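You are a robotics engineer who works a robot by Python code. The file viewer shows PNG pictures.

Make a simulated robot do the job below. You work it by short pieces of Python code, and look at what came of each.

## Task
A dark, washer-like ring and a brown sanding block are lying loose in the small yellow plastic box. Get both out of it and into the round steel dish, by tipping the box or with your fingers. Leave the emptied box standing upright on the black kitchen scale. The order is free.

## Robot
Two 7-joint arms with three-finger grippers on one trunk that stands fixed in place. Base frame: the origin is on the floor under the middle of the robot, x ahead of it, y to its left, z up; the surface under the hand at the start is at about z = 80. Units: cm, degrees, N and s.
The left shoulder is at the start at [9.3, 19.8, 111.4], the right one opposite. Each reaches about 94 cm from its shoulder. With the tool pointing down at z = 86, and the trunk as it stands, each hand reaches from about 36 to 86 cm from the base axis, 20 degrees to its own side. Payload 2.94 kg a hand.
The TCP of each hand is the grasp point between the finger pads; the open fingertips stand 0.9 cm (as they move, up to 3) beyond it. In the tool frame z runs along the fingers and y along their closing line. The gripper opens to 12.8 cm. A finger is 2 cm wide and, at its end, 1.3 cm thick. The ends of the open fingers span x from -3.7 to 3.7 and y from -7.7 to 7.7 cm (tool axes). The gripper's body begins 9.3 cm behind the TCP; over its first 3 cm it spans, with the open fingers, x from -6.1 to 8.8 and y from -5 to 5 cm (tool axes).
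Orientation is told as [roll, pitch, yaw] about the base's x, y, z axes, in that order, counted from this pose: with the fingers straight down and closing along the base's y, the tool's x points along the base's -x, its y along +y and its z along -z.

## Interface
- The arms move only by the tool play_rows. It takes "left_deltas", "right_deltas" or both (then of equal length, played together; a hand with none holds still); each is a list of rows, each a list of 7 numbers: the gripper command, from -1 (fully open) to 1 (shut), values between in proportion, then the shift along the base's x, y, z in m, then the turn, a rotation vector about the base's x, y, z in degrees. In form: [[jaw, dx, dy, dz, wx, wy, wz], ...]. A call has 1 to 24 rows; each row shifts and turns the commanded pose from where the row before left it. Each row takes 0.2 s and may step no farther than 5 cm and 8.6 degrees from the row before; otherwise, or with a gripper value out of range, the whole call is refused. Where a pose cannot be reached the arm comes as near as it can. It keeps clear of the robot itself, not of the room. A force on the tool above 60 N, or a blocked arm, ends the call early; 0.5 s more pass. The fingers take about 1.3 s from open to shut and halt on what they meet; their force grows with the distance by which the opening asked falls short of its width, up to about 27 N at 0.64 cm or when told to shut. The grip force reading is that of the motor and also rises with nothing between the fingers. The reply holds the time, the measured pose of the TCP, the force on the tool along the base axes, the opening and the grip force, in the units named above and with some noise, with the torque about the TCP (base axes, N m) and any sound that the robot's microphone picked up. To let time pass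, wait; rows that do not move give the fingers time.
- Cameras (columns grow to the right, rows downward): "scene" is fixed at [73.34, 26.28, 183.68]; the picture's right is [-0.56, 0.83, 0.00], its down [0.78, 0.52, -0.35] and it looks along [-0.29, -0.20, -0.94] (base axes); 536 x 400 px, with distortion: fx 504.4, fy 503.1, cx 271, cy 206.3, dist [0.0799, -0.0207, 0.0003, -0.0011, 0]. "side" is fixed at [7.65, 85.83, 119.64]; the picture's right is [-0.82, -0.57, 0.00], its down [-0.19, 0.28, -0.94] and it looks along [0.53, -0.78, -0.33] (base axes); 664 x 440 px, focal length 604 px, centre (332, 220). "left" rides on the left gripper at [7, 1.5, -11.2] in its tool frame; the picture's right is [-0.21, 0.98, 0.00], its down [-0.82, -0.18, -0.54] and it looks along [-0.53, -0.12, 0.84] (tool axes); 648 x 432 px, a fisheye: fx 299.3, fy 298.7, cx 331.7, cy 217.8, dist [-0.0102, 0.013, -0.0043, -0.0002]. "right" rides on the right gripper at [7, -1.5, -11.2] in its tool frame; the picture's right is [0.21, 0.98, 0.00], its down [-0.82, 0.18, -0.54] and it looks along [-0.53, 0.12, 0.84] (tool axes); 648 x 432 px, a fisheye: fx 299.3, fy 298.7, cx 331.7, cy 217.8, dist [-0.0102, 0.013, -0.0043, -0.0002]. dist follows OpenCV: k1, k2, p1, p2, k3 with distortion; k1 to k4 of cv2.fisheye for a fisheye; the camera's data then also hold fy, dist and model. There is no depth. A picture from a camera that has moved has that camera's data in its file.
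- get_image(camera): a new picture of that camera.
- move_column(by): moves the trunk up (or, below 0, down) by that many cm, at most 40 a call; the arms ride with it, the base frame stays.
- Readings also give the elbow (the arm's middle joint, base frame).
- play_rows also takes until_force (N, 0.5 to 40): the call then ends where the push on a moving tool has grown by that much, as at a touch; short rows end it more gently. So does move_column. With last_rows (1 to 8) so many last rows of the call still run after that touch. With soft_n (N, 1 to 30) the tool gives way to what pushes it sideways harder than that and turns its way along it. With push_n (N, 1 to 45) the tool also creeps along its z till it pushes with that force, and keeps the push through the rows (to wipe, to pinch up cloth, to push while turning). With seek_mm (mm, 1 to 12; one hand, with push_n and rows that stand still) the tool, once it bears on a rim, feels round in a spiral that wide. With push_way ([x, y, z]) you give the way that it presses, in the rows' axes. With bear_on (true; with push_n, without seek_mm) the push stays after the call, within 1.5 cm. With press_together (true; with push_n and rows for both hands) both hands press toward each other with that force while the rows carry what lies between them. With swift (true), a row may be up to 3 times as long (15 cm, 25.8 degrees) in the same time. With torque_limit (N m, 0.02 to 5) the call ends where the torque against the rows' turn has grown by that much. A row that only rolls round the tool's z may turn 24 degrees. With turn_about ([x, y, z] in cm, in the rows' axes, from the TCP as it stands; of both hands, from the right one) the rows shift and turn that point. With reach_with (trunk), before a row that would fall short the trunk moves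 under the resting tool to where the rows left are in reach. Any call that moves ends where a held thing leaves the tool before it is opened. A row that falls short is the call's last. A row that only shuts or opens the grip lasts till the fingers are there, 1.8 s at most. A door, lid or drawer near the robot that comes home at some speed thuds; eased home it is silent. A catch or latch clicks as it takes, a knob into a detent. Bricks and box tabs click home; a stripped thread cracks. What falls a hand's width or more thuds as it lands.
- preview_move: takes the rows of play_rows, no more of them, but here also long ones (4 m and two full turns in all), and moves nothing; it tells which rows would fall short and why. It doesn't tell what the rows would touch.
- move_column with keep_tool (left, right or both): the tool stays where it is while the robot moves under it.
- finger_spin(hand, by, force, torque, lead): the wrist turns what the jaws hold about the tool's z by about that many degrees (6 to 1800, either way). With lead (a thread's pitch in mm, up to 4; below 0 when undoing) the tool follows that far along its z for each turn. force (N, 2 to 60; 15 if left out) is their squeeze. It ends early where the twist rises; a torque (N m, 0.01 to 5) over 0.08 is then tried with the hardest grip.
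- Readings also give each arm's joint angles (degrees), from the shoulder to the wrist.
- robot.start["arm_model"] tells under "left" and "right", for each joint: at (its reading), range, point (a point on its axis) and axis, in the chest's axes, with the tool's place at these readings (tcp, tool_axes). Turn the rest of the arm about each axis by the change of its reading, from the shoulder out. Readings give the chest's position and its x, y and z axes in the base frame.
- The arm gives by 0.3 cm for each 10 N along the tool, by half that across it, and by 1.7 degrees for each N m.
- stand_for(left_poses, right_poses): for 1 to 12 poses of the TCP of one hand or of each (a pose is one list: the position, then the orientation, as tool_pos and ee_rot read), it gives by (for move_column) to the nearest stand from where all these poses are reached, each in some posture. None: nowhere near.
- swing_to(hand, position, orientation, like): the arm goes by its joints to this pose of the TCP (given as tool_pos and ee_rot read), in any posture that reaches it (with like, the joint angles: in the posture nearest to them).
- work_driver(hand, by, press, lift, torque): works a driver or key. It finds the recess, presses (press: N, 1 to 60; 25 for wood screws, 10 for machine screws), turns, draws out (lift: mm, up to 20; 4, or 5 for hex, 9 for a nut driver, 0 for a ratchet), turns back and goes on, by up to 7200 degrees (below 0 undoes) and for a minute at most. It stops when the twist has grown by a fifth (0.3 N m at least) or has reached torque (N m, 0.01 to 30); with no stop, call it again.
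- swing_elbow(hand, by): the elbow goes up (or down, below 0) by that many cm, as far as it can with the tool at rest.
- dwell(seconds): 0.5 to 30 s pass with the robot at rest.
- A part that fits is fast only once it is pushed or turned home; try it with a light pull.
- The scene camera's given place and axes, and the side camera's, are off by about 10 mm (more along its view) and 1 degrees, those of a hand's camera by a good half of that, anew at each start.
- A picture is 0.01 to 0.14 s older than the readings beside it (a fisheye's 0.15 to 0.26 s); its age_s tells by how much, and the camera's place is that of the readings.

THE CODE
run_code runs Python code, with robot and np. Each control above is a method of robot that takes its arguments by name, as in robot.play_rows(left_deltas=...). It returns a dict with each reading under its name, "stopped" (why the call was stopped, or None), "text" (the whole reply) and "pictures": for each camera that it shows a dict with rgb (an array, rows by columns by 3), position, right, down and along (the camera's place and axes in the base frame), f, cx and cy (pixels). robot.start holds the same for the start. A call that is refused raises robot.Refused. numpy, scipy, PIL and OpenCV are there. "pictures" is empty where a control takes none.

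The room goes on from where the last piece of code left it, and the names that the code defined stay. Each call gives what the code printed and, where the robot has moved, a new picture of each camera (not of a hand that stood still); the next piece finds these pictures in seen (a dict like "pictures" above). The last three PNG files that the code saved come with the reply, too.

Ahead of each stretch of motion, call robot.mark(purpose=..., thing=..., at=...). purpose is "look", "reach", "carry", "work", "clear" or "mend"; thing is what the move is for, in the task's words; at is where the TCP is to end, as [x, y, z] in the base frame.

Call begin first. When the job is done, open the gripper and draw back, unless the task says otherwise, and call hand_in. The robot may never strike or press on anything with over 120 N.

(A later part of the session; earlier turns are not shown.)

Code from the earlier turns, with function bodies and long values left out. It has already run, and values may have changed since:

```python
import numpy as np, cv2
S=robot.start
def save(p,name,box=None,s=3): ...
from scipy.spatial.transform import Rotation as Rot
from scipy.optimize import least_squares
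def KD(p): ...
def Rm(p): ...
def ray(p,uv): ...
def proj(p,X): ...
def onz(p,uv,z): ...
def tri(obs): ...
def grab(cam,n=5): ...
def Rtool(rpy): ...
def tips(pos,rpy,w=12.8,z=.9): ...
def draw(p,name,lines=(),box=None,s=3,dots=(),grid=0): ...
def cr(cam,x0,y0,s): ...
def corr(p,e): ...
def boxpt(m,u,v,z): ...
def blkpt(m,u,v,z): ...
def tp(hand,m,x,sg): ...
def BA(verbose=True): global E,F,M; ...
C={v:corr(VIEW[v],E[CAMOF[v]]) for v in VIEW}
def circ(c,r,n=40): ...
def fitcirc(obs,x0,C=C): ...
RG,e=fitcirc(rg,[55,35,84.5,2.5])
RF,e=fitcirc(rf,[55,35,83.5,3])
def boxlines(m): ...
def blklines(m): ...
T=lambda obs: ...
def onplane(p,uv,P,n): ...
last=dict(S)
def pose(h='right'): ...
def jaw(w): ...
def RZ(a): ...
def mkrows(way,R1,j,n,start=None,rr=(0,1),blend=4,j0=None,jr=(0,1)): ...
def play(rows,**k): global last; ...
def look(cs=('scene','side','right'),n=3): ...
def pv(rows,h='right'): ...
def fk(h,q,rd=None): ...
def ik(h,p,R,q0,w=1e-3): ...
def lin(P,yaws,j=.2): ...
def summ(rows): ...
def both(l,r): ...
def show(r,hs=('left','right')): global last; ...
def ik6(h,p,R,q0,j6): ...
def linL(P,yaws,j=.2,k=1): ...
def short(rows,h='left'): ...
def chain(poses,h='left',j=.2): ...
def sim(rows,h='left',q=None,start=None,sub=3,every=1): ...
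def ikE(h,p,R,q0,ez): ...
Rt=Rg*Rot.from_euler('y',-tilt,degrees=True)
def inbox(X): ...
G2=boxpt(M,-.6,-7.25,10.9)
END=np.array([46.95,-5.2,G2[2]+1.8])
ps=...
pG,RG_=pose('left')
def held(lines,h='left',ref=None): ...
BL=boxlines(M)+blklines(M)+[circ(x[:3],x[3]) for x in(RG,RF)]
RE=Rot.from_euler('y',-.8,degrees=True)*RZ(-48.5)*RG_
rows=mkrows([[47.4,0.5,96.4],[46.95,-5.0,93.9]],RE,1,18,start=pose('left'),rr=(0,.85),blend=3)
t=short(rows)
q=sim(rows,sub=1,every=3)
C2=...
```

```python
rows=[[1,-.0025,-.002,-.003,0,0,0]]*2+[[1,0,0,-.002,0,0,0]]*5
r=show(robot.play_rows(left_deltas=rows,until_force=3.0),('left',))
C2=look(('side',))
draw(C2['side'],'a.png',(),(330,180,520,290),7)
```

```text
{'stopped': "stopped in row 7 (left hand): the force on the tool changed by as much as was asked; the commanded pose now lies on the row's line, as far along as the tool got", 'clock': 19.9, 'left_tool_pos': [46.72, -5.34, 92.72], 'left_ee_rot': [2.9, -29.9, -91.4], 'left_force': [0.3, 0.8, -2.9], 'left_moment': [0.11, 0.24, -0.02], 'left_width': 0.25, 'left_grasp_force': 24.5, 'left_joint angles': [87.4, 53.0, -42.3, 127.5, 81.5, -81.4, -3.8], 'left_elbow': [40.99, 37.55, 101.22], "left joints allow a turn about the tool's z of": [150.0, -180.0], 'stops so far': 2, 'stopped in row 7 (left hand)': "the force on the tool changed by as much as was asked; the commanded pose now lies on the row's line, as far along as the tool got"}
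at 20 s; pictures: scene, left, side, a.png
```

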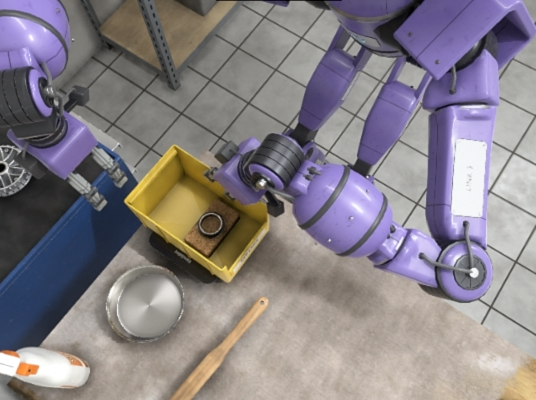

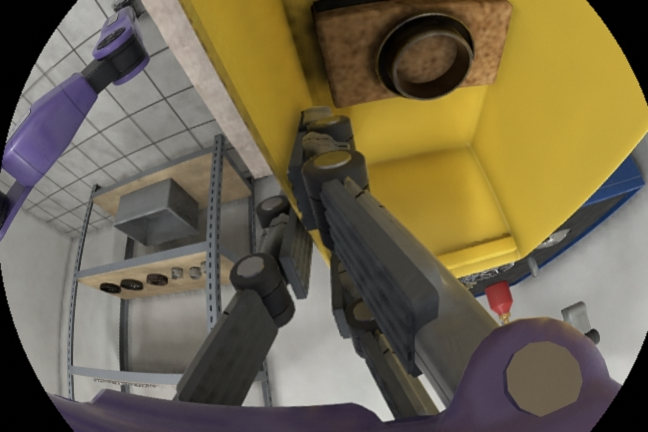

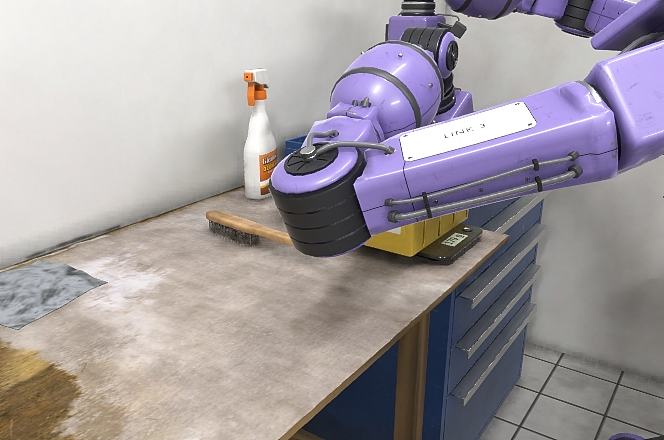

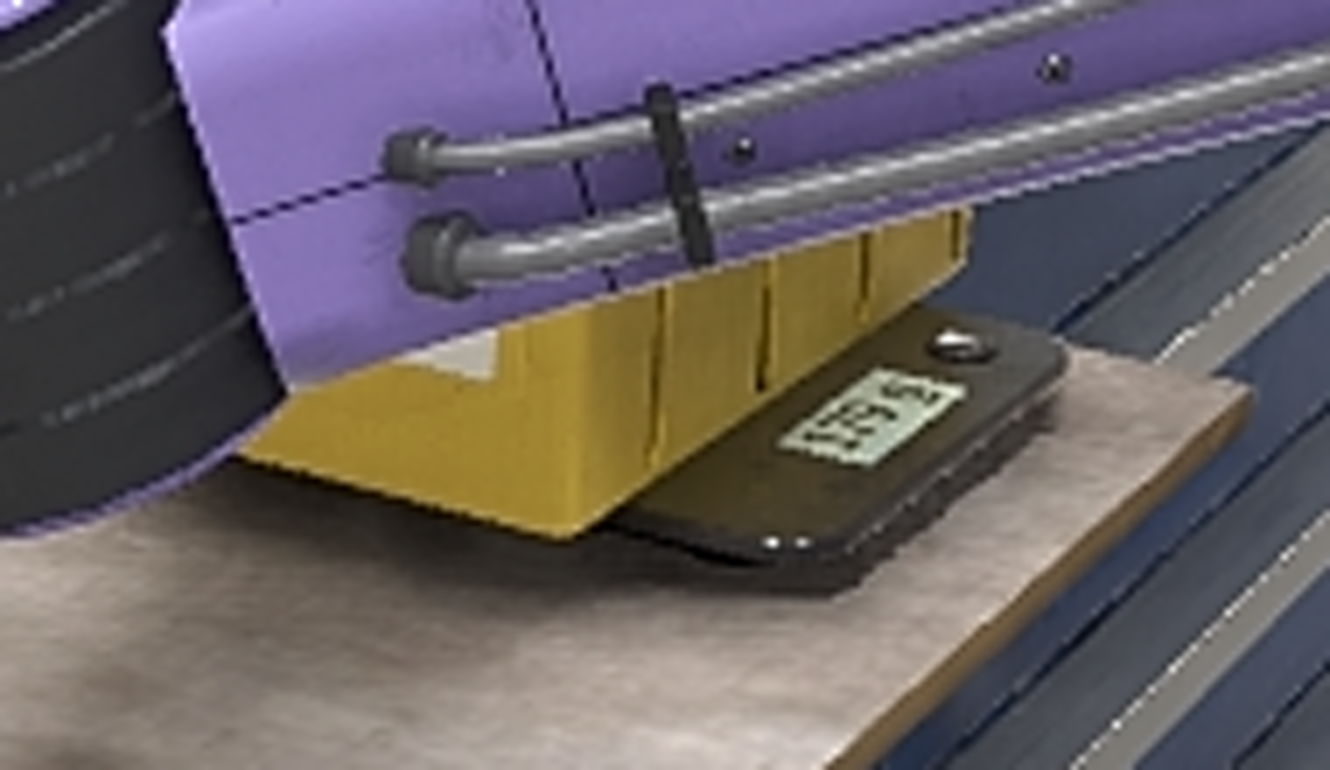

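```python
p,R=pose('left');pRel,RRel=p.copy(),R
rows=[[1,0,0,-.001,0,0,0],[jaw(4.5),0,0,0,0,0,0]]+mkrows([[46.7,1.0,99.3],[48,25,104]],RZ(15)*R,jaw(4.5),14,start=(p-[0,0,.1],R),rr=(.45,1),blend=4)
t=short(rows);print(t);q=sim(rows,sub=1,every=2)
if 'every' in t:
    robot.mark(purpose='clear',thing='small yellow plastic box',at=[48,25,104])
    r=show(robot.play_rows(left_deltas=rows),('left',))
    D=(RRel*RG_.inv()).as_matrix();BL2=[(np.array(L)-pG)@D.T+pRel for L in BL]
    C4=look(('scene','side','left','right'),5)
    draw(C4['right'],'a.png',(),(380,0,648,260),5)
    draw(C4['scene'],'b.png',(),(110,130,290,300),8)
    draw(C4['left'],'c.png',BL2,None,2.5)
```

```text
max step 3.72 3.03
every row is in reach
    [46.72 -5.34 92.62] [ 87.  53. -42. 127.  82. -81.  -4.] 0.0 [ 40.79  37.75 101.41]
    [46.72 -5.05 92.92] [ 87.  54. -42. 128.  82. -81.  -4.] 0.0 [ 40.72  37.99 101.61]
    [46.71 -2.83 95.27] [ 88.  57. -38. 129.  87. -82.  -5.] 0.0 [ 40.05  39.78 103.18]
    [46.77  1.63 98.94] [ 87.  64. -31. 129.  96. -84.  -9.] 0.0 [ 37.98  43.27 105.74]
    [ 47.11   8.61 100.79] [ 79.  75. -22. 129. 104. -84. -18.] 0.0 [ 32.73  48.46 107.94]
    [ 47.5   15.72 102.18] [ 66.  87.  -9. 127. 111. -81. -24.] 0.0 [ 26.03  52.63 111.02]
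    [ 47.81  21.42 103.3 ] [ 48.  89.  10. 124. 113. -84. -28.] 0.0 [ 21.74  54.26 111.06]
    [ 47.98  24.59 103.92] [ 42.  87.  19. 121. 113. -88. -29.] 0.0 [ 20.3   54.64 109.7 ]
    [ 48.  25. 104.] [ 41.  87.  20. 121. 112. -89. -29.] 0.0 [ 20.14  54.68 109.53]
{'stopped': None, 'clock': 24.0, 'left_tool_pos': [47.95, 25.04, 103.75], 'left_ee_rot': [2.4, -30.2, -76.3], 'left_force': [-0.8, 0.7, 0.2], 'left_moment': [-0.02, 0.02, -0.01], 'left_width': 4.47, 'left_grasp_force': 0.0, 'left_joint angles': [36.3, 91.0, 21.3, 120.6, 115.1, -84.2, -31.2], 'left_elbow': [19.03, 55.12, 111.64], "left joints allow a turn about the tool's z of": [150.0, -210.0], 'stops so far': 2}
at 24 s; pictures: scene, left, side, a.png, b.png, c.png
```

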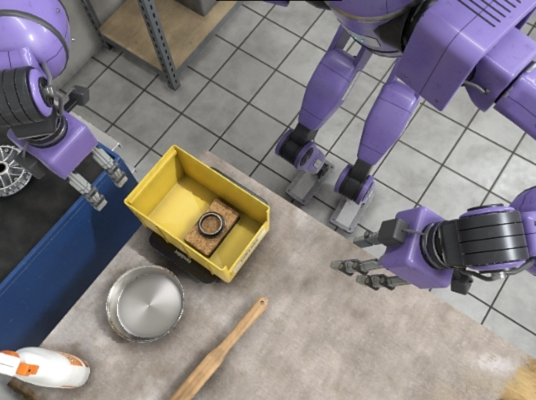

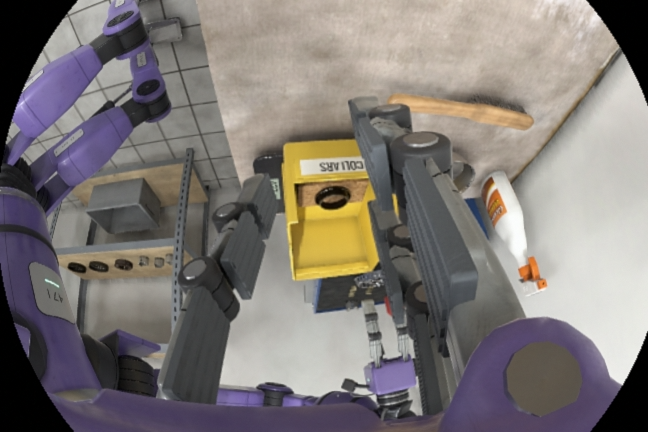

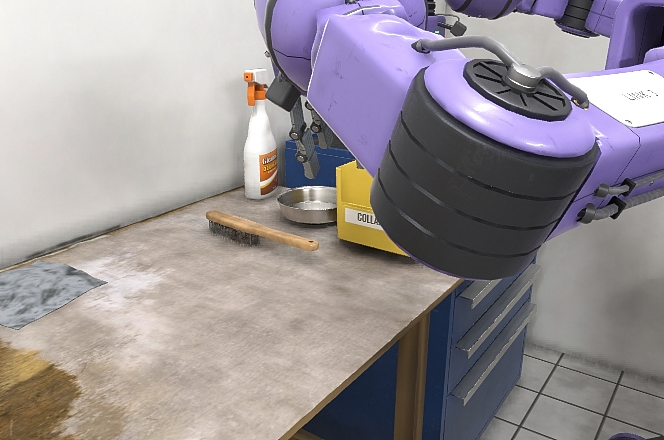

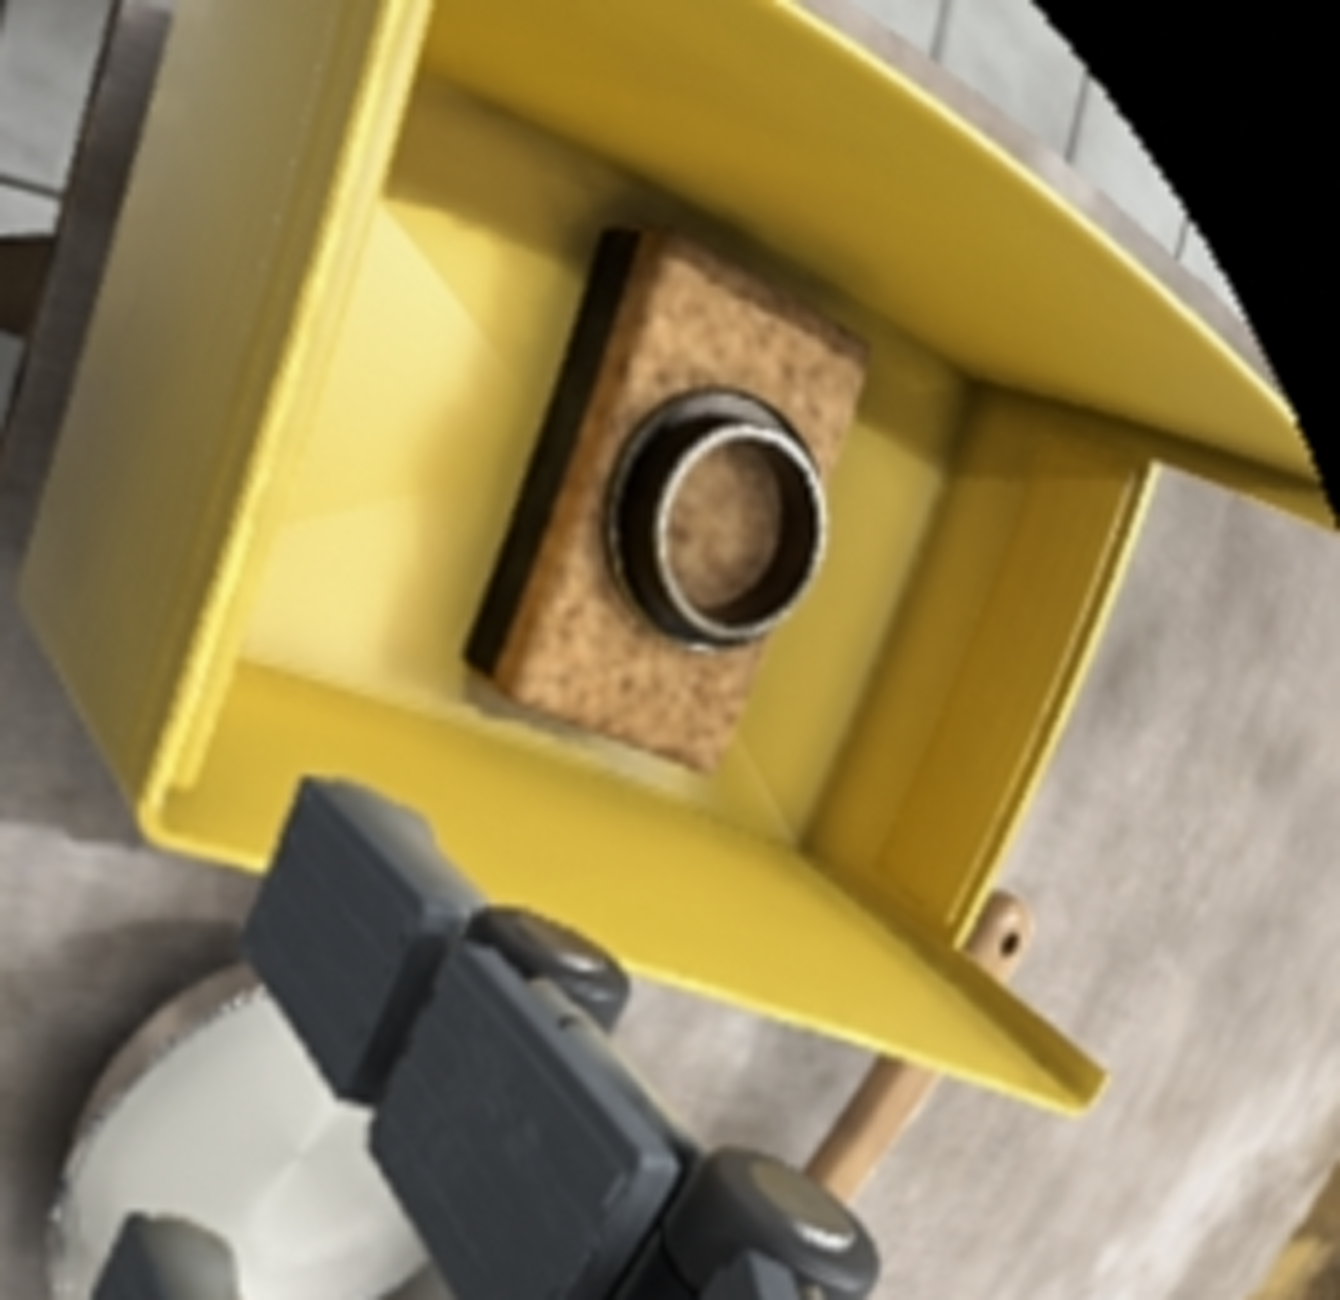

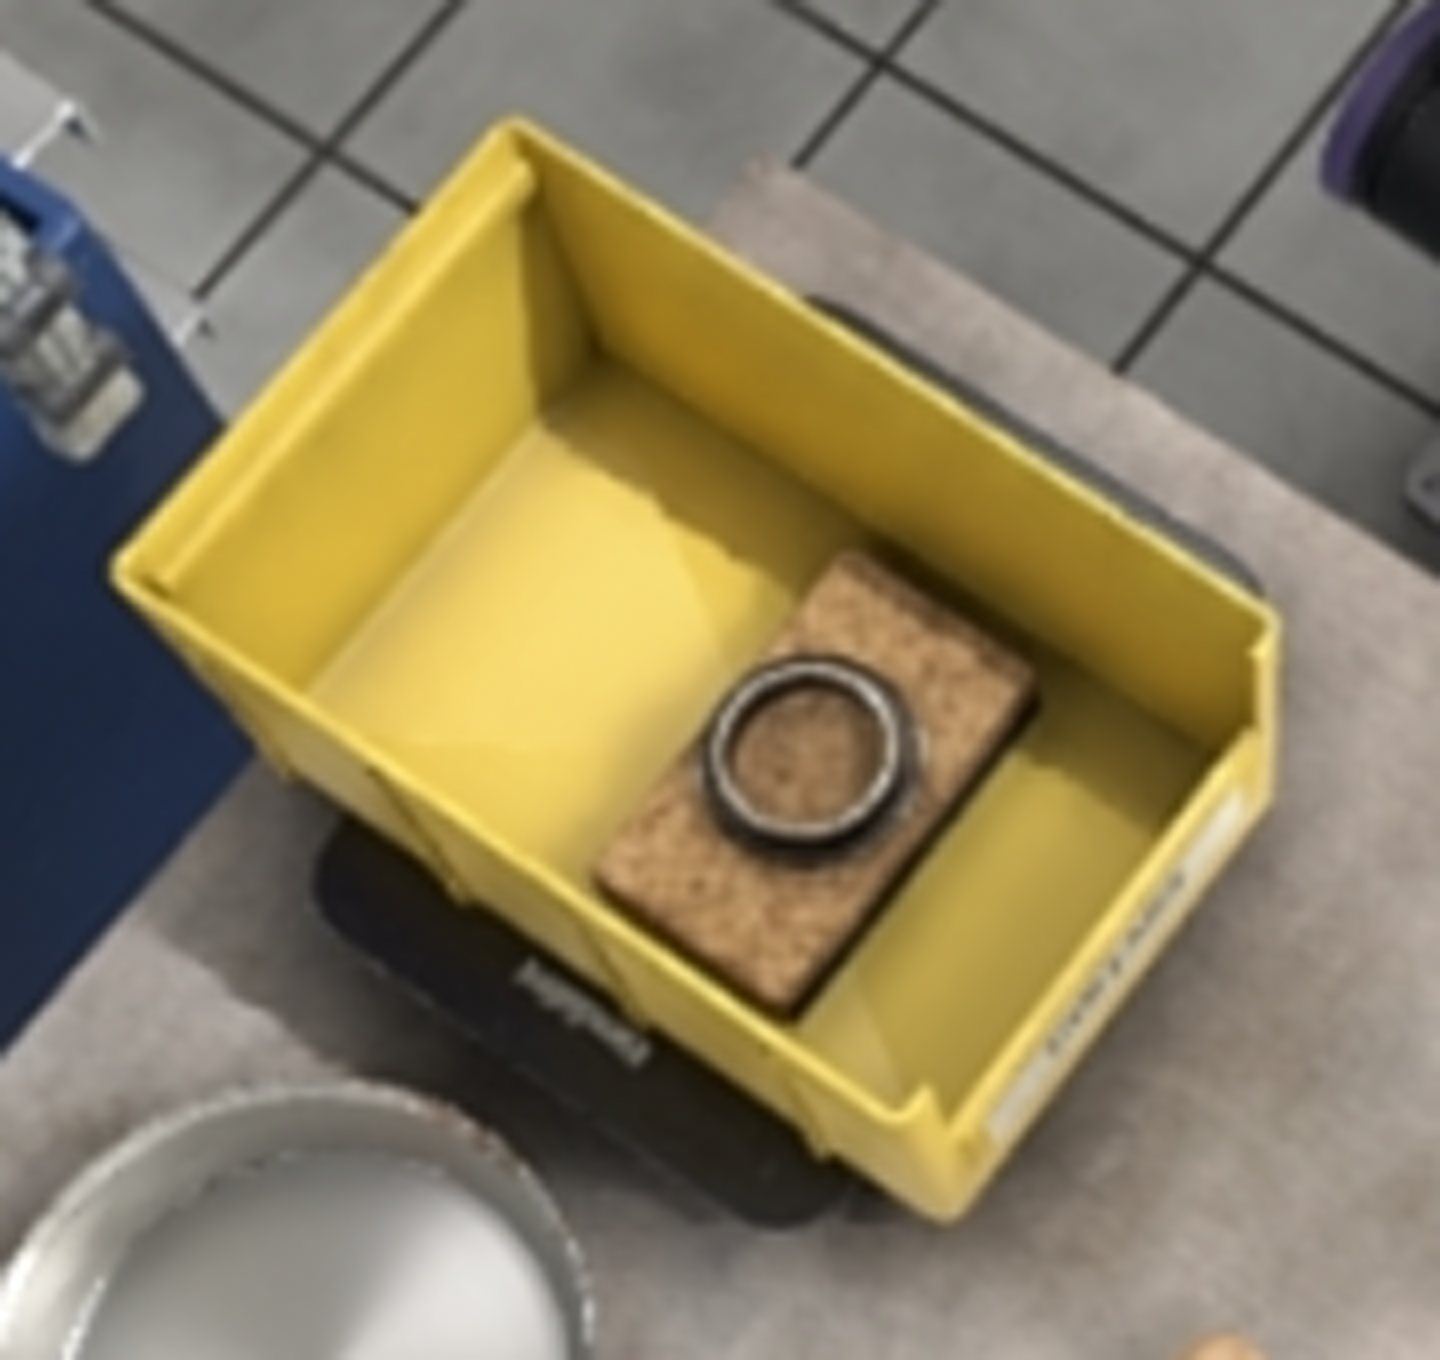

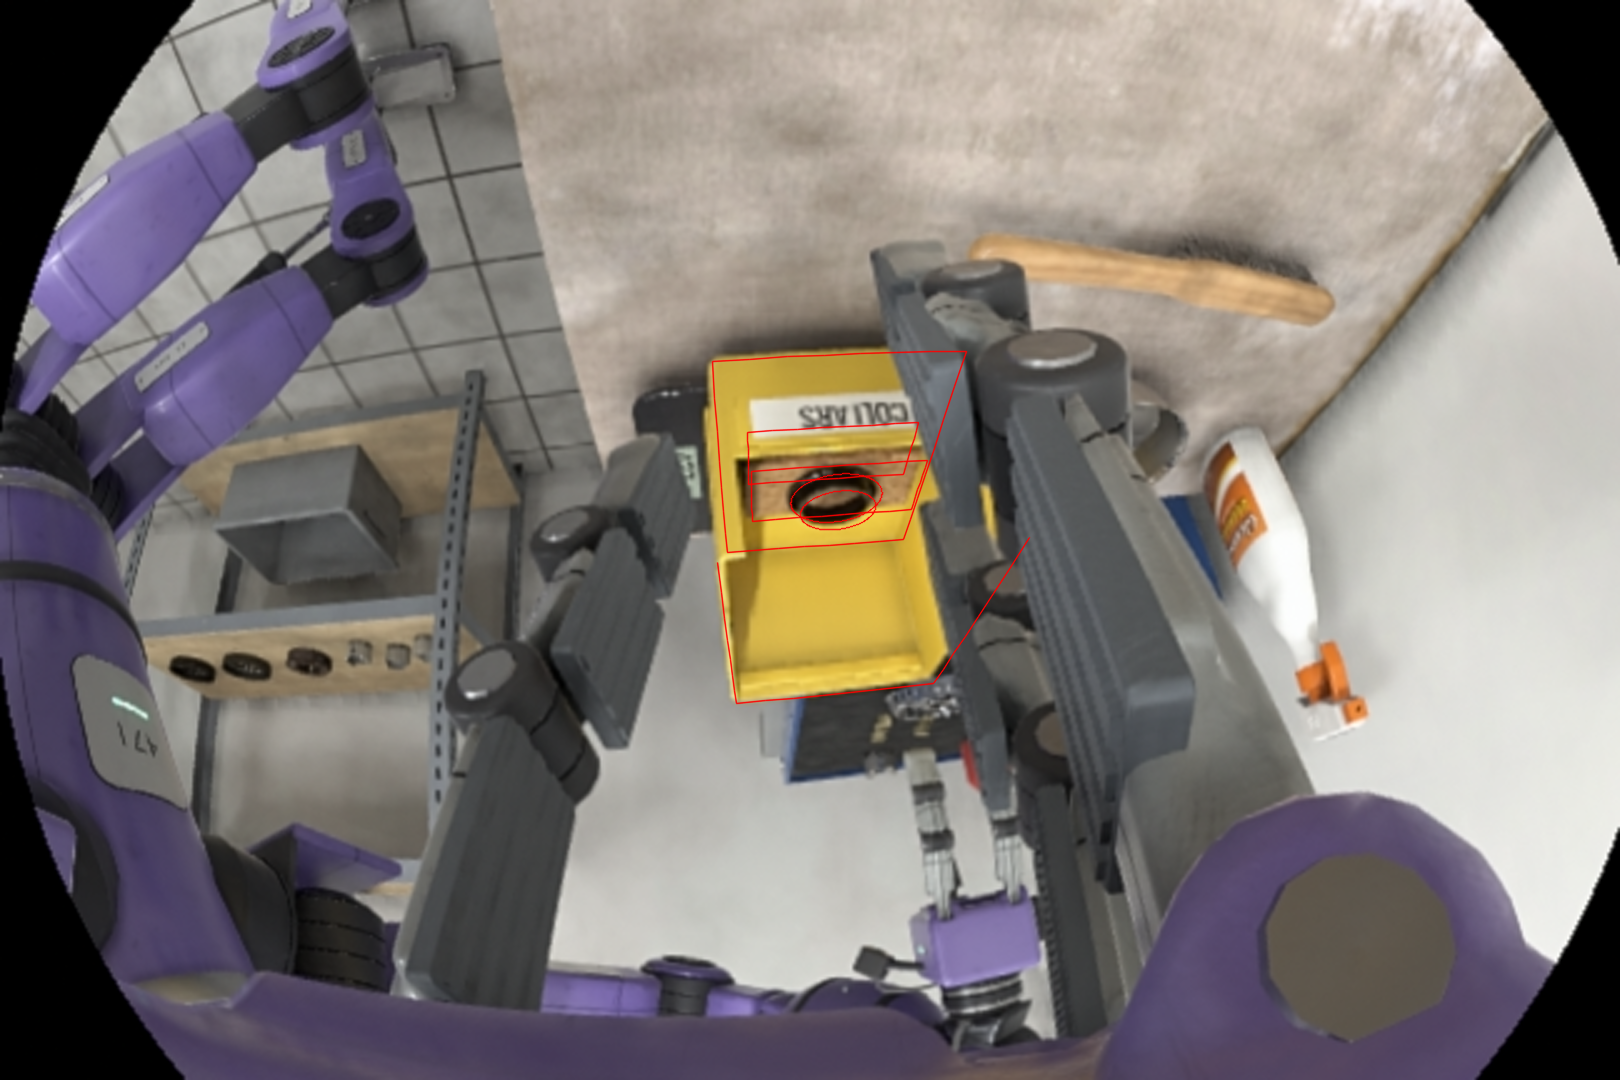

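```python
r5=cr('right',380,0,5);s8=cr('scene',110,130,8)
RG2,e=fitcirc([r5(654,535),r5(827,515),r5(745,422),r5(735,642),r5(680,608),r5(803,452),s8(707,750),s8(903,745),s8(805,657),s8(805,846)],[54,-4,86.3,2.4],C4);print(RG2,e)
RF2,e=fitcirc([r5(602,520),r5(715,387),r5(705,651),r5(640,424),r5(630,608),s8(699,765),s8(922,770),s8(812,870)],[54,-4,85.4,2.9],C4);print(RF2,e)
for o in([r5(672,235),s8(845,548)],[r5(870,352),s8(1036,676)],[r5(712,774),s8(787,1006)],[r5(515,698),s8(592,877)]):
    print(tri([(C4[c],uv) for c,uv,_ in o]))
for o in([r5(135,835),s8(107,575)],[r5(1088,1118),s8(902,1126)]):
    print('box',tri([(C4[c],uv) for c,uv,_ in o]))
print('carried model',BL2[3][:4],BL2[4][:-1].mean(0))
qR=np.array(last['right_joint angles'])
PR=np.array([RG2[0],RG2[1]-.3,98.8])
for j6 in(104,107):
    q1=ik6('right',PR,RZ(0),[112,56,-55,109,-85,105,-100],j6);print(q1.round(0))
    print([fk('right',qR+(q1-qR)*t)[0][-1].round(1).tolist() for t in(.25,.5,.75)])
print(sim(chain([(PR,RZ(0))],'right'),'right',sub=6))
```

```text
[54.07 -4.17 86.55  2.39] [0.2 0.8 1.4 0.7 0.6 1.4 0.2 1.  1.2 0. ]
[54.08 -4.16 85.43  2.87] [0.9 0.5 1.2 0.  0.6 0.7 0.4 0.9]
(array([48.7 , -7.14, 85.09]), [0.14, 0.14])
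(array([48.73, -0.99, 84.88]), [0.16, 0.16])
(array([59.39, -1.02, 84.77]), [0.21, 0.21])
(array([59.4 , -7.09, 84.87]), [0.1, 0.1])
box (array([ 61.32, -17.89,  94.35]), [0.09, 0.09])
box (array([61.45,  5.46, 94.4 ]), [0.14, 0.14])
carried model [[59.53 -6.99 85.27]
 [48.76 -7.   85.06]
 [48.75 -1.03 85.06]
 [59.53 -1.02 85.28]] [54.03 -4.   86.61]
[ 112.   57.  -56.  109.  -85.  104. -102.]
[[60.8, -17.9, 101.1], [59.0, -13.1, 100.2], [56.7, -8.6, 99.4]]
[ 109.   55.  -52.  109.  -87.  107. -102.]
[[60.7, -17.8, 101.1], [58.9, -13.0, 100.1], [56.6, -8.5, 99.3]]
    [54.07 -4.47 98.8 ] [ 118.   60.  -66.  109.  -81.   98. -103.] 0.0 [ 43.62 -36.18 117.73]
[ 118.38   59.93  -65.61  109.21  -81.26   97.53 -102.94]
at 24 s; pictures: none, as the robot has not moved
```

```python
PRG=np.array([54.07,-4.45,88.15])
robot.mark(purpose='reach',thing='dark, washer-like ring',at=PRG.tolist())
PR=np.array([54.07,-4.45,98.2])
q1=ik6('right',PR,RZ(0),[112,56,-55,109,-85,105,-100],104)
r=show(robot.swing_to(hand='right',position=PR.tolist(),orientation=[0,0,0],like=q1.round(1).tolist()),('right',))
C5=look(('left','right'),4)
BK=[[[54.05+a*5.39,-4.06+b*3,z] for a,b in((1,1),(1,-1),(-1,-1),(-1,1),(1,1))] for z in(84.92,)]
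draw(C5['right'],'a.png',BK+[circ(RG2[:3],RG2[3]),circ(RF2[:3],RF2[3])],(190,30,470,280),5)
draw(C5['left'],'b.png',tips(last['right_tool_pos'],last['right_ee_rot'],last['right_width'],2.35),(260,140,440,340),6)
```

```text
{'stopped': None, 'clock': 25.4, 'right_tool_pos': [54.06, -4.44, 98.12], 'right_ee_rot': [-0.4, -0.2, 0.1], 'right_force': [0.9, 0.7, 0.1], 'right_moment': [0.01, -0.01, -0.01], 'right_width': 8.82, 'right_grasp_force': 0.0, 'right_joint angles': [110.7, 56.3, -55.7, 109.2, -86.2, 104.5, -102.0], 'right_elbow': [44.32, -35.29, 113.49], 'stops so far': 2}
at 25 s; pictures: scene, right, side, a.png, b.png
```

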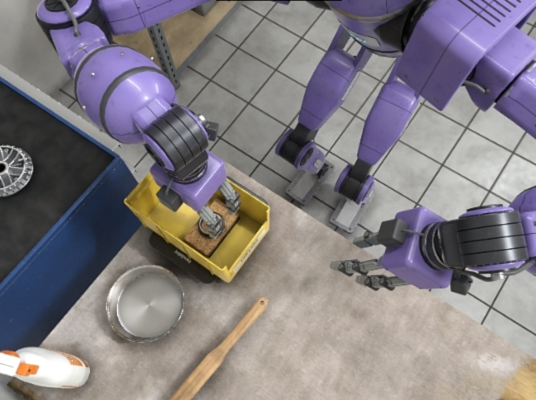

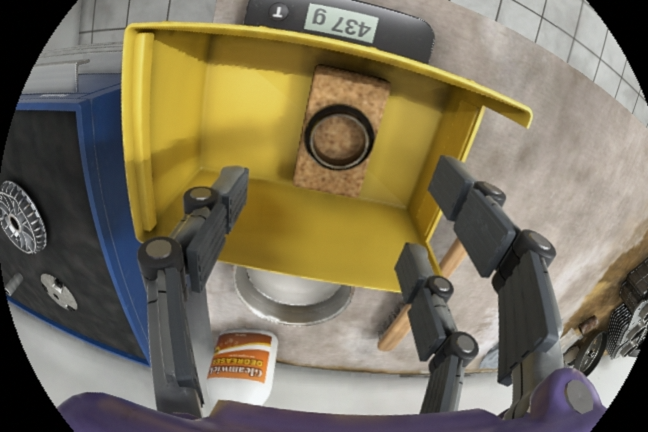

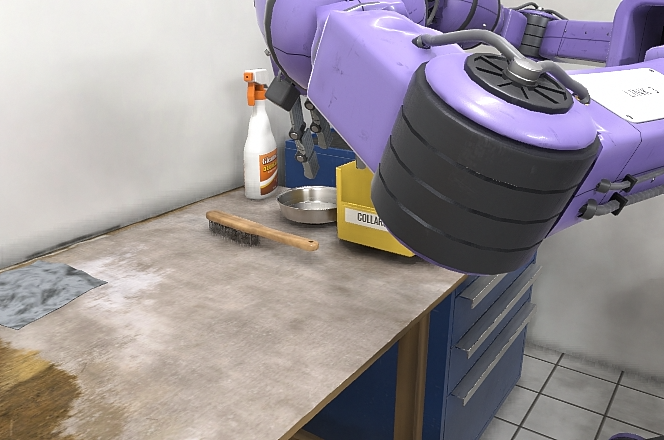

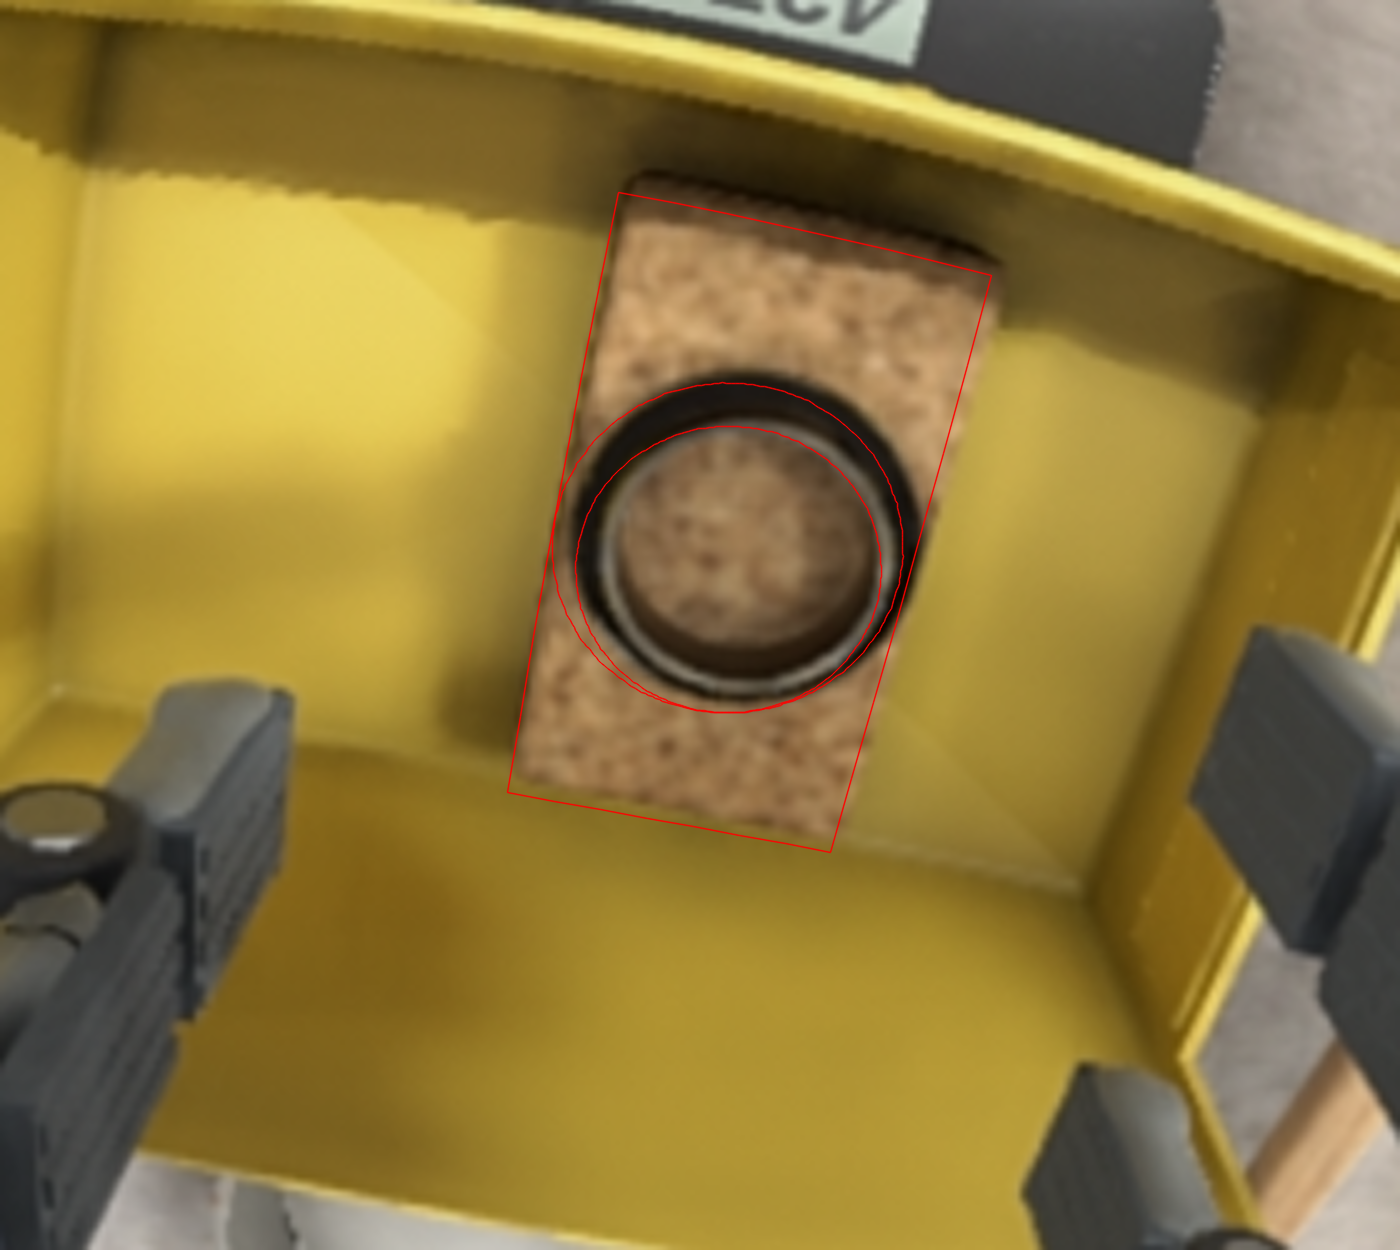

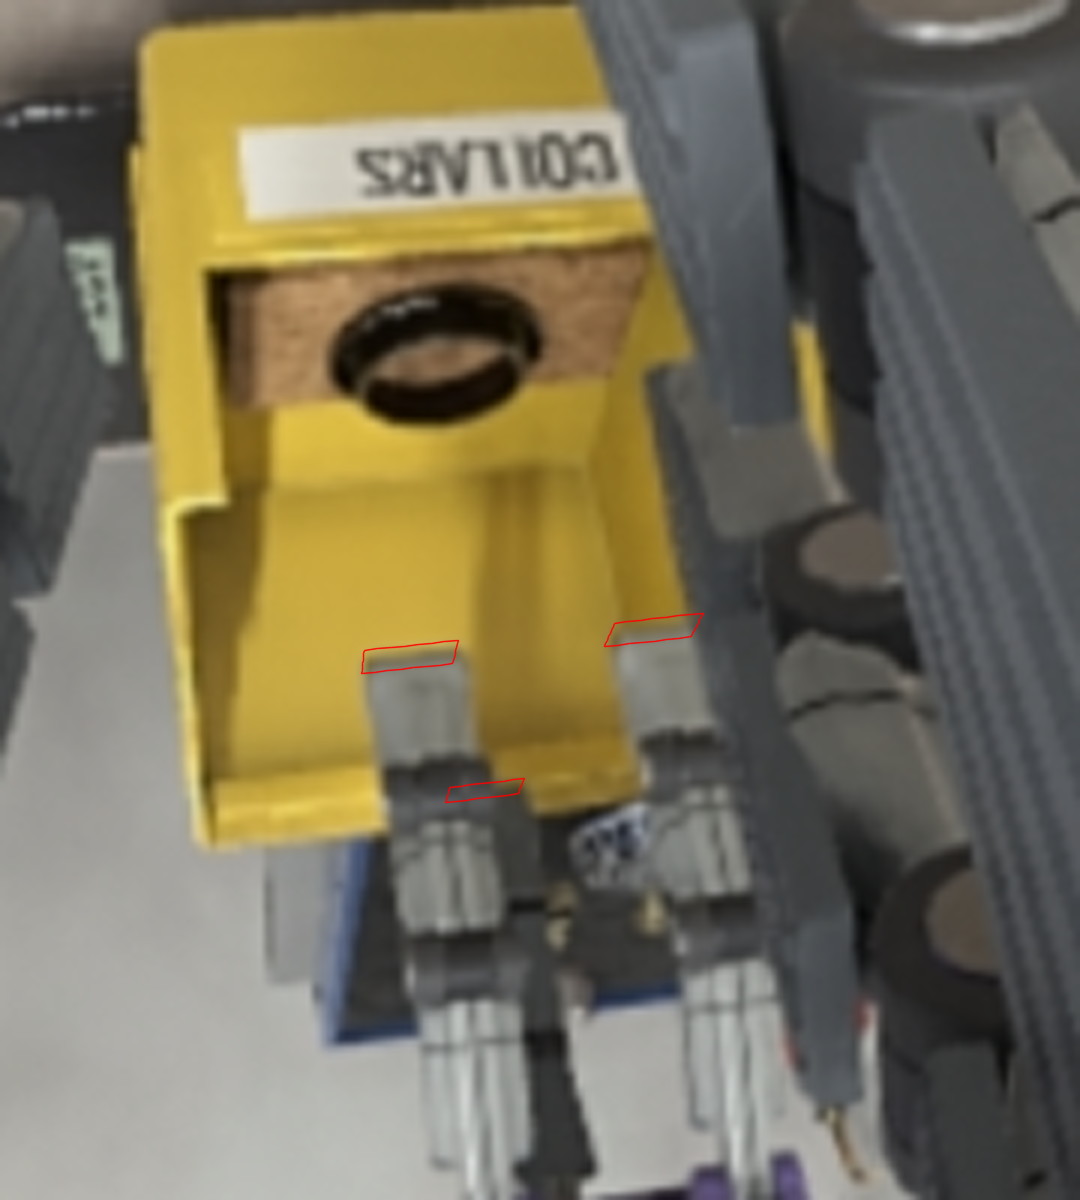

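```python
CC={'r4':C4['right'],'r5':C5['right'],'scene':C4['scene']}
a5=cr('r4',380,0,5);b5=cr('r5',190,30,5)
RG3,e=fitcirc([a5(654,535),a5(827,515),a5(745,422),a5(735,642),a5(680,608),a5(803,452),b5(599,552),b5(897,555),b5(750,416),b5(745,695),s8(707,750),s8(903,745),s8(805,657),s8(805,846)],[54,-4,86.3,2.4],CC);print(RG3,e)
RF3,e=fitcirc([a5(602,520),a5(715,387),a5(705,651),a5(640,424),a5(630,608),b5(569,535),b5(922,540),b5(745,368),b5(745,704),s8(699,765),s8(922,770),s8(812,870)],[54,-4,85.4,2.9],CC);print(RF3,e)
for o in([a5(672,235),b5(628,178)],[a5(870,352),b5(1003,262)],[a5(712,774),b5(845,843)],[a5(515,698),b5(514,780)]):
    print(tri([(CC[c],uv) for c,uv,_ in o]))
PRG=np.array([RF3[0],RF3[1]-.3,88.15])
rows=mkrows([PRG],RZ(0),jaw(7.4),7,j0=jaw(8.85),jr=(0,.5))
r=show(robot.play_rows(right_deltas=rows),('right',))
C6=look(('left','right'),4)
draw(C6['right'],'a.png',BK+[circ(RG3[:3],RG3[3]),circ(RF3[:3],RF3[3])]+tips(last['right_tool_pos'],last['right_ee_rot'],last['right_width'],2.7),(190,70,490,320),5)
draw(C6['left'],'b.png',(),(260,140,440,340),6)
```

```text
[53.99 -4.07 86.38  2.39] [0.  0.7 1.9 1.6 0.1 1.6 3.  2.1 1.  2.  0.7 0.3 1.5 0.2]
[54.01 -4.05 85.33  2.9 ] [1.2 1.1 1.6 0.1 1.1 2.2 2.1 1.7 0.9 0.1 0.4 1.3]
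(array([48.57, -6.9 , 84.56]), [0.16, 0.16])
(array([48.61, -0.73, 84.4 ]), [0.2, 0.2])
(array([59.64, -0.65, 84.2 ]), [0.06, 0.06])
(array([59.48, -6.95, 84.5 ]), [0.09, 0.09])
max step 2.22 0.1
{'stopped': None, 'clock': 27.2, 'right_tool_pos': [53.96, -4.29, 88.1], 'right_ee_rot': [0.3, 0.5, -0.1], 'right_force': [0.4, 0.7, 1.0], 'right_moment': [-0.02, 0.02, -0.01], 'right_width': 7.56, 'right_grasp_force': 0.2, 'right_joint angles': [105.6, 56.9, -65.8, 110.3, -93.1, 92.6, -103.2], 'right_elbow': [43.81, -36.32, 110.57], "right joints allow a turn about the tool's z of": [280.0, -70.0], 'stops so far': 2}
at 27 s; pictures: scene, right, side, a.png, b.png
```

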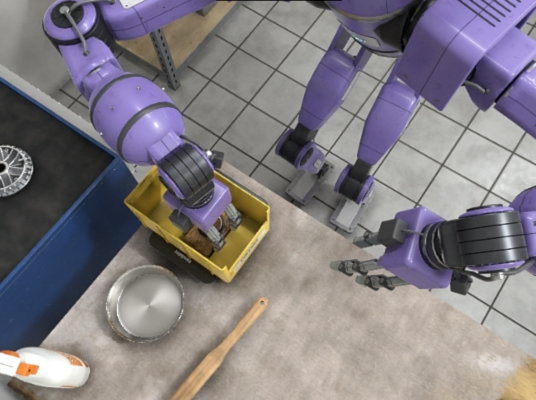

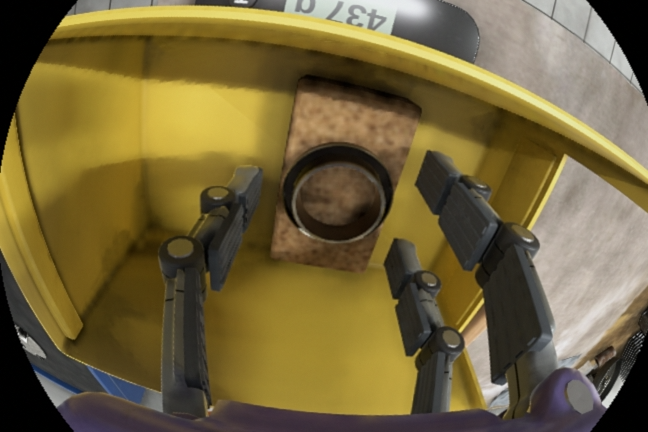

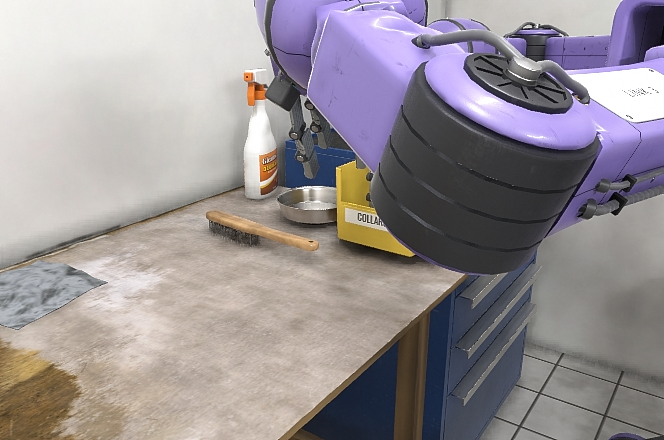

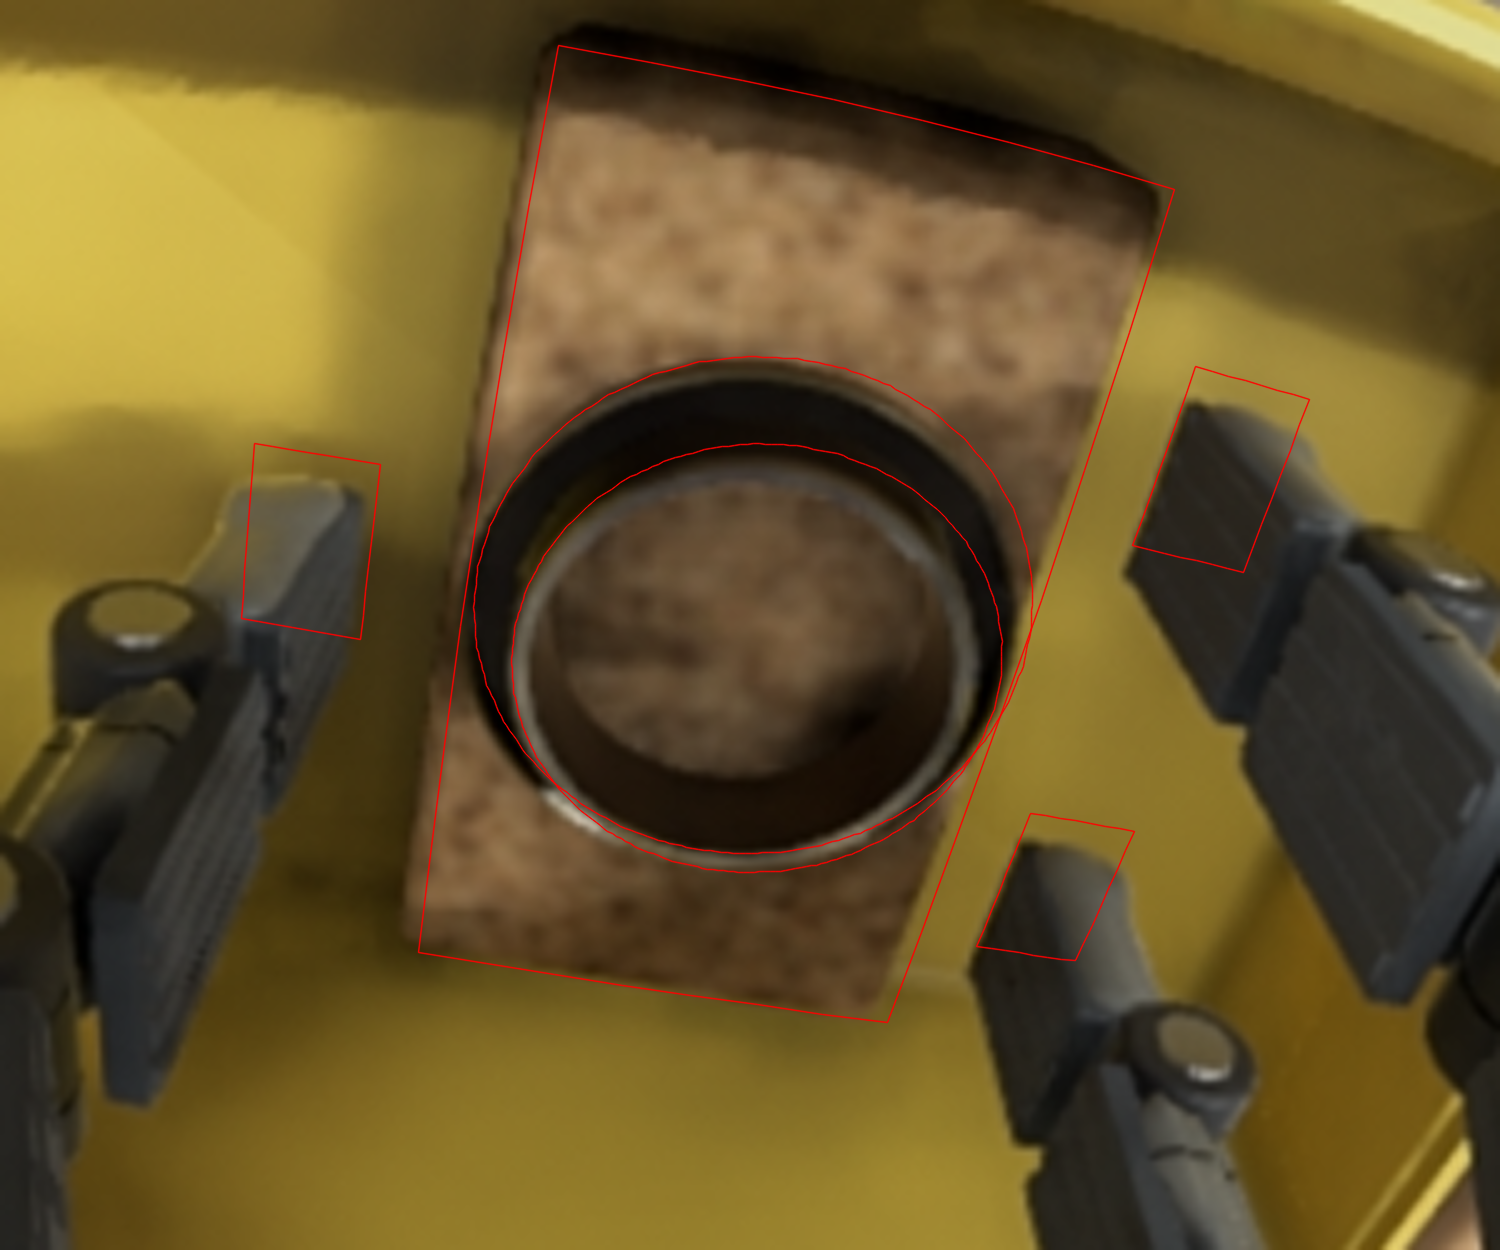

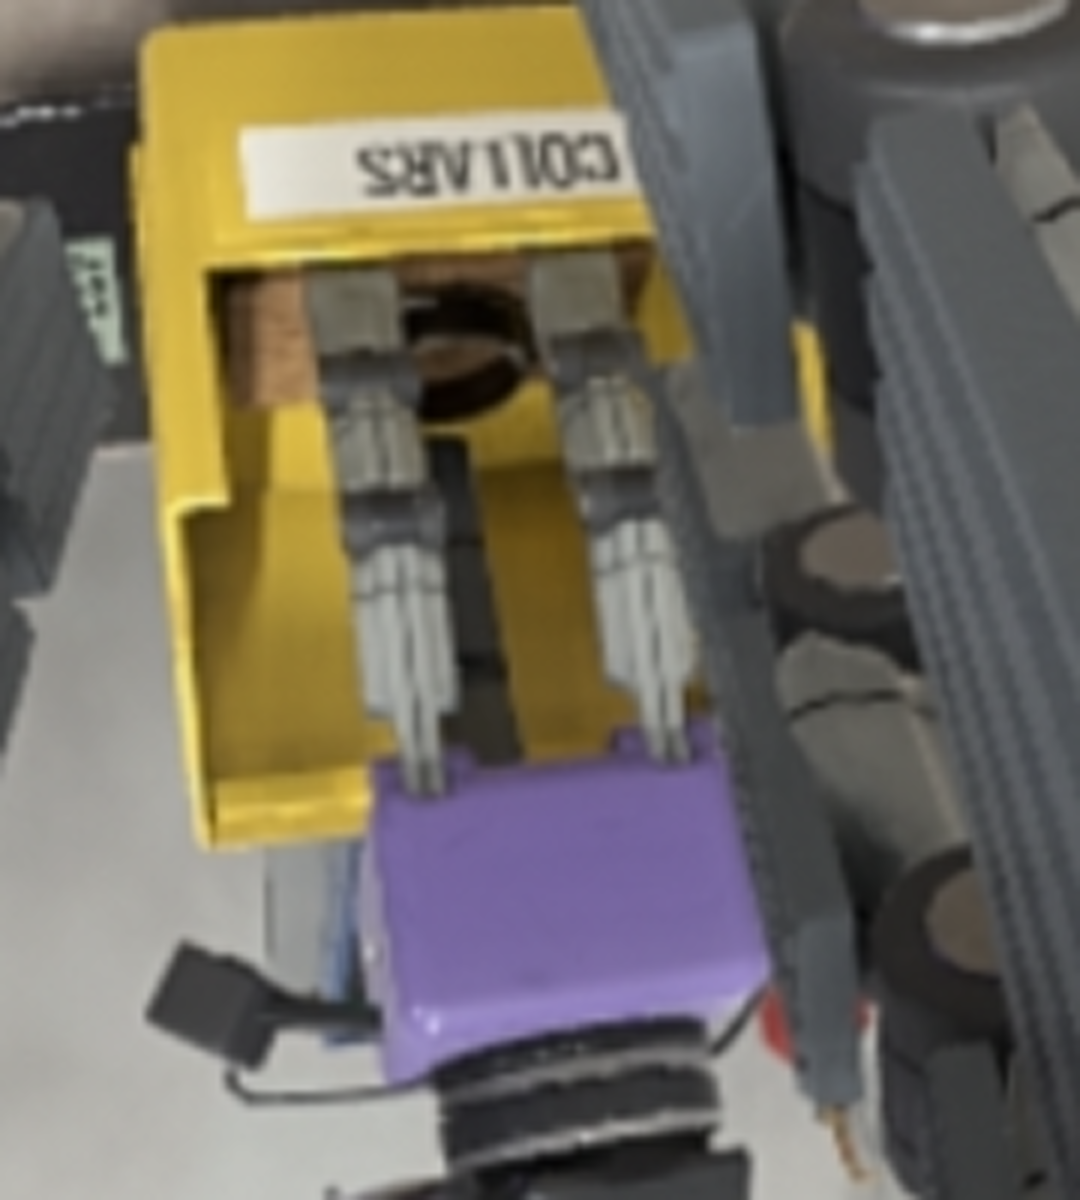

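```python
# camera in tool frame, from the calibrated start view
def toolcam(h):
    R=Rtool(S[h+'_ee_rot']);q=dict(C[h]);q['position']=R.T@(C[h]['position']-S[h+'_tool_pos'])
    for k in('right','down','along'): q[k]=R.T@C[h][k]
    return q
TC={'t':toolcam('right')};t5=cr('t',190,70,5)
print(TC['t']['position'],'now',Rtool(last['right_ee_rot']).T@(C6['right']['position']-last['right_tool_pos']),Rtool(last['right_ee_rot']).T@C6['right']['along'],TC['t']['along'])
obs=[(1,-1,t5(362,492)),(-1,-1,t5(347,665)),(3.7,1,t5(1187,402)),(1.7,1,t5(1124,574)),(-1.7,1,t5(1020,841)),(-3.7,1,t5(969,973))]
s=least_squares(lambda x:np.concatenate([proj(TC['t'],[a,b*x[0]/2,x[1]])[0]-o[1] for a,b,o in obs]),[7.5,2.7]);print('width, ext',s.x,s.fun.round(1))
print(fitcirc([t5(513,660),t5(983,670),t5(755,459),t5(745,871),t5(570,530),t5(925,540),t5(555,800),t5(920,805)],[0,0,1.7,2.4],TC))
print(fitcirc([t5(467,620),t5(1018,610),t5(750,360),t5(545,440),t5(945,450),t5(497,740)],[0,0,2.7,2.9],TC))
for rr_,ob in((2.39,[t5(513,660),t5(983,670),t5(755,459),t5(745,871),t5(570,530),t5(925,540),t5(555,800),t5(920,805)]),(2.9,[t5(467,620),t5(1018,610),t5(750,360),t5(545,440),t5(945,450),t5(497,740)])):
    print(rr_,least_squares(lambda x:[np.linalg.norm(onz(TC['t'],uv,x[2])[:2]-x[:2])-rr_ for c,uv,_ in ob],[0,0,2]).x)
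```

```text
[  7.18  -1.83 -10.84] now [  6.88  -1.82 -10.81] [-0.52  0.12  0.84] [-0.52  0.12  0.85]
width, ext [7.69 2.66] [ 0.9  0.4  0.1  0.2  0.3 -0.3  0.2  0.6  0.7 -0.3  0.1 -0.6]
(array([  7.18,  -1.83, -10.84,   0.  ]), array([1.2, 0.2, 0.5, 0.6, 0. , 1.2, 0.6, 0.1]))
(array([  7.18,  -1.83, -10.84,   0.  ]), array([1.7, 0.6, 0.9, 0.6, 1.4, 0.2]))
2.39 [-0.09  0.22  2.15]
2.9 [0.12 0.14 2.84]
at 27 s; pictures: none, as the robot has not moved
```

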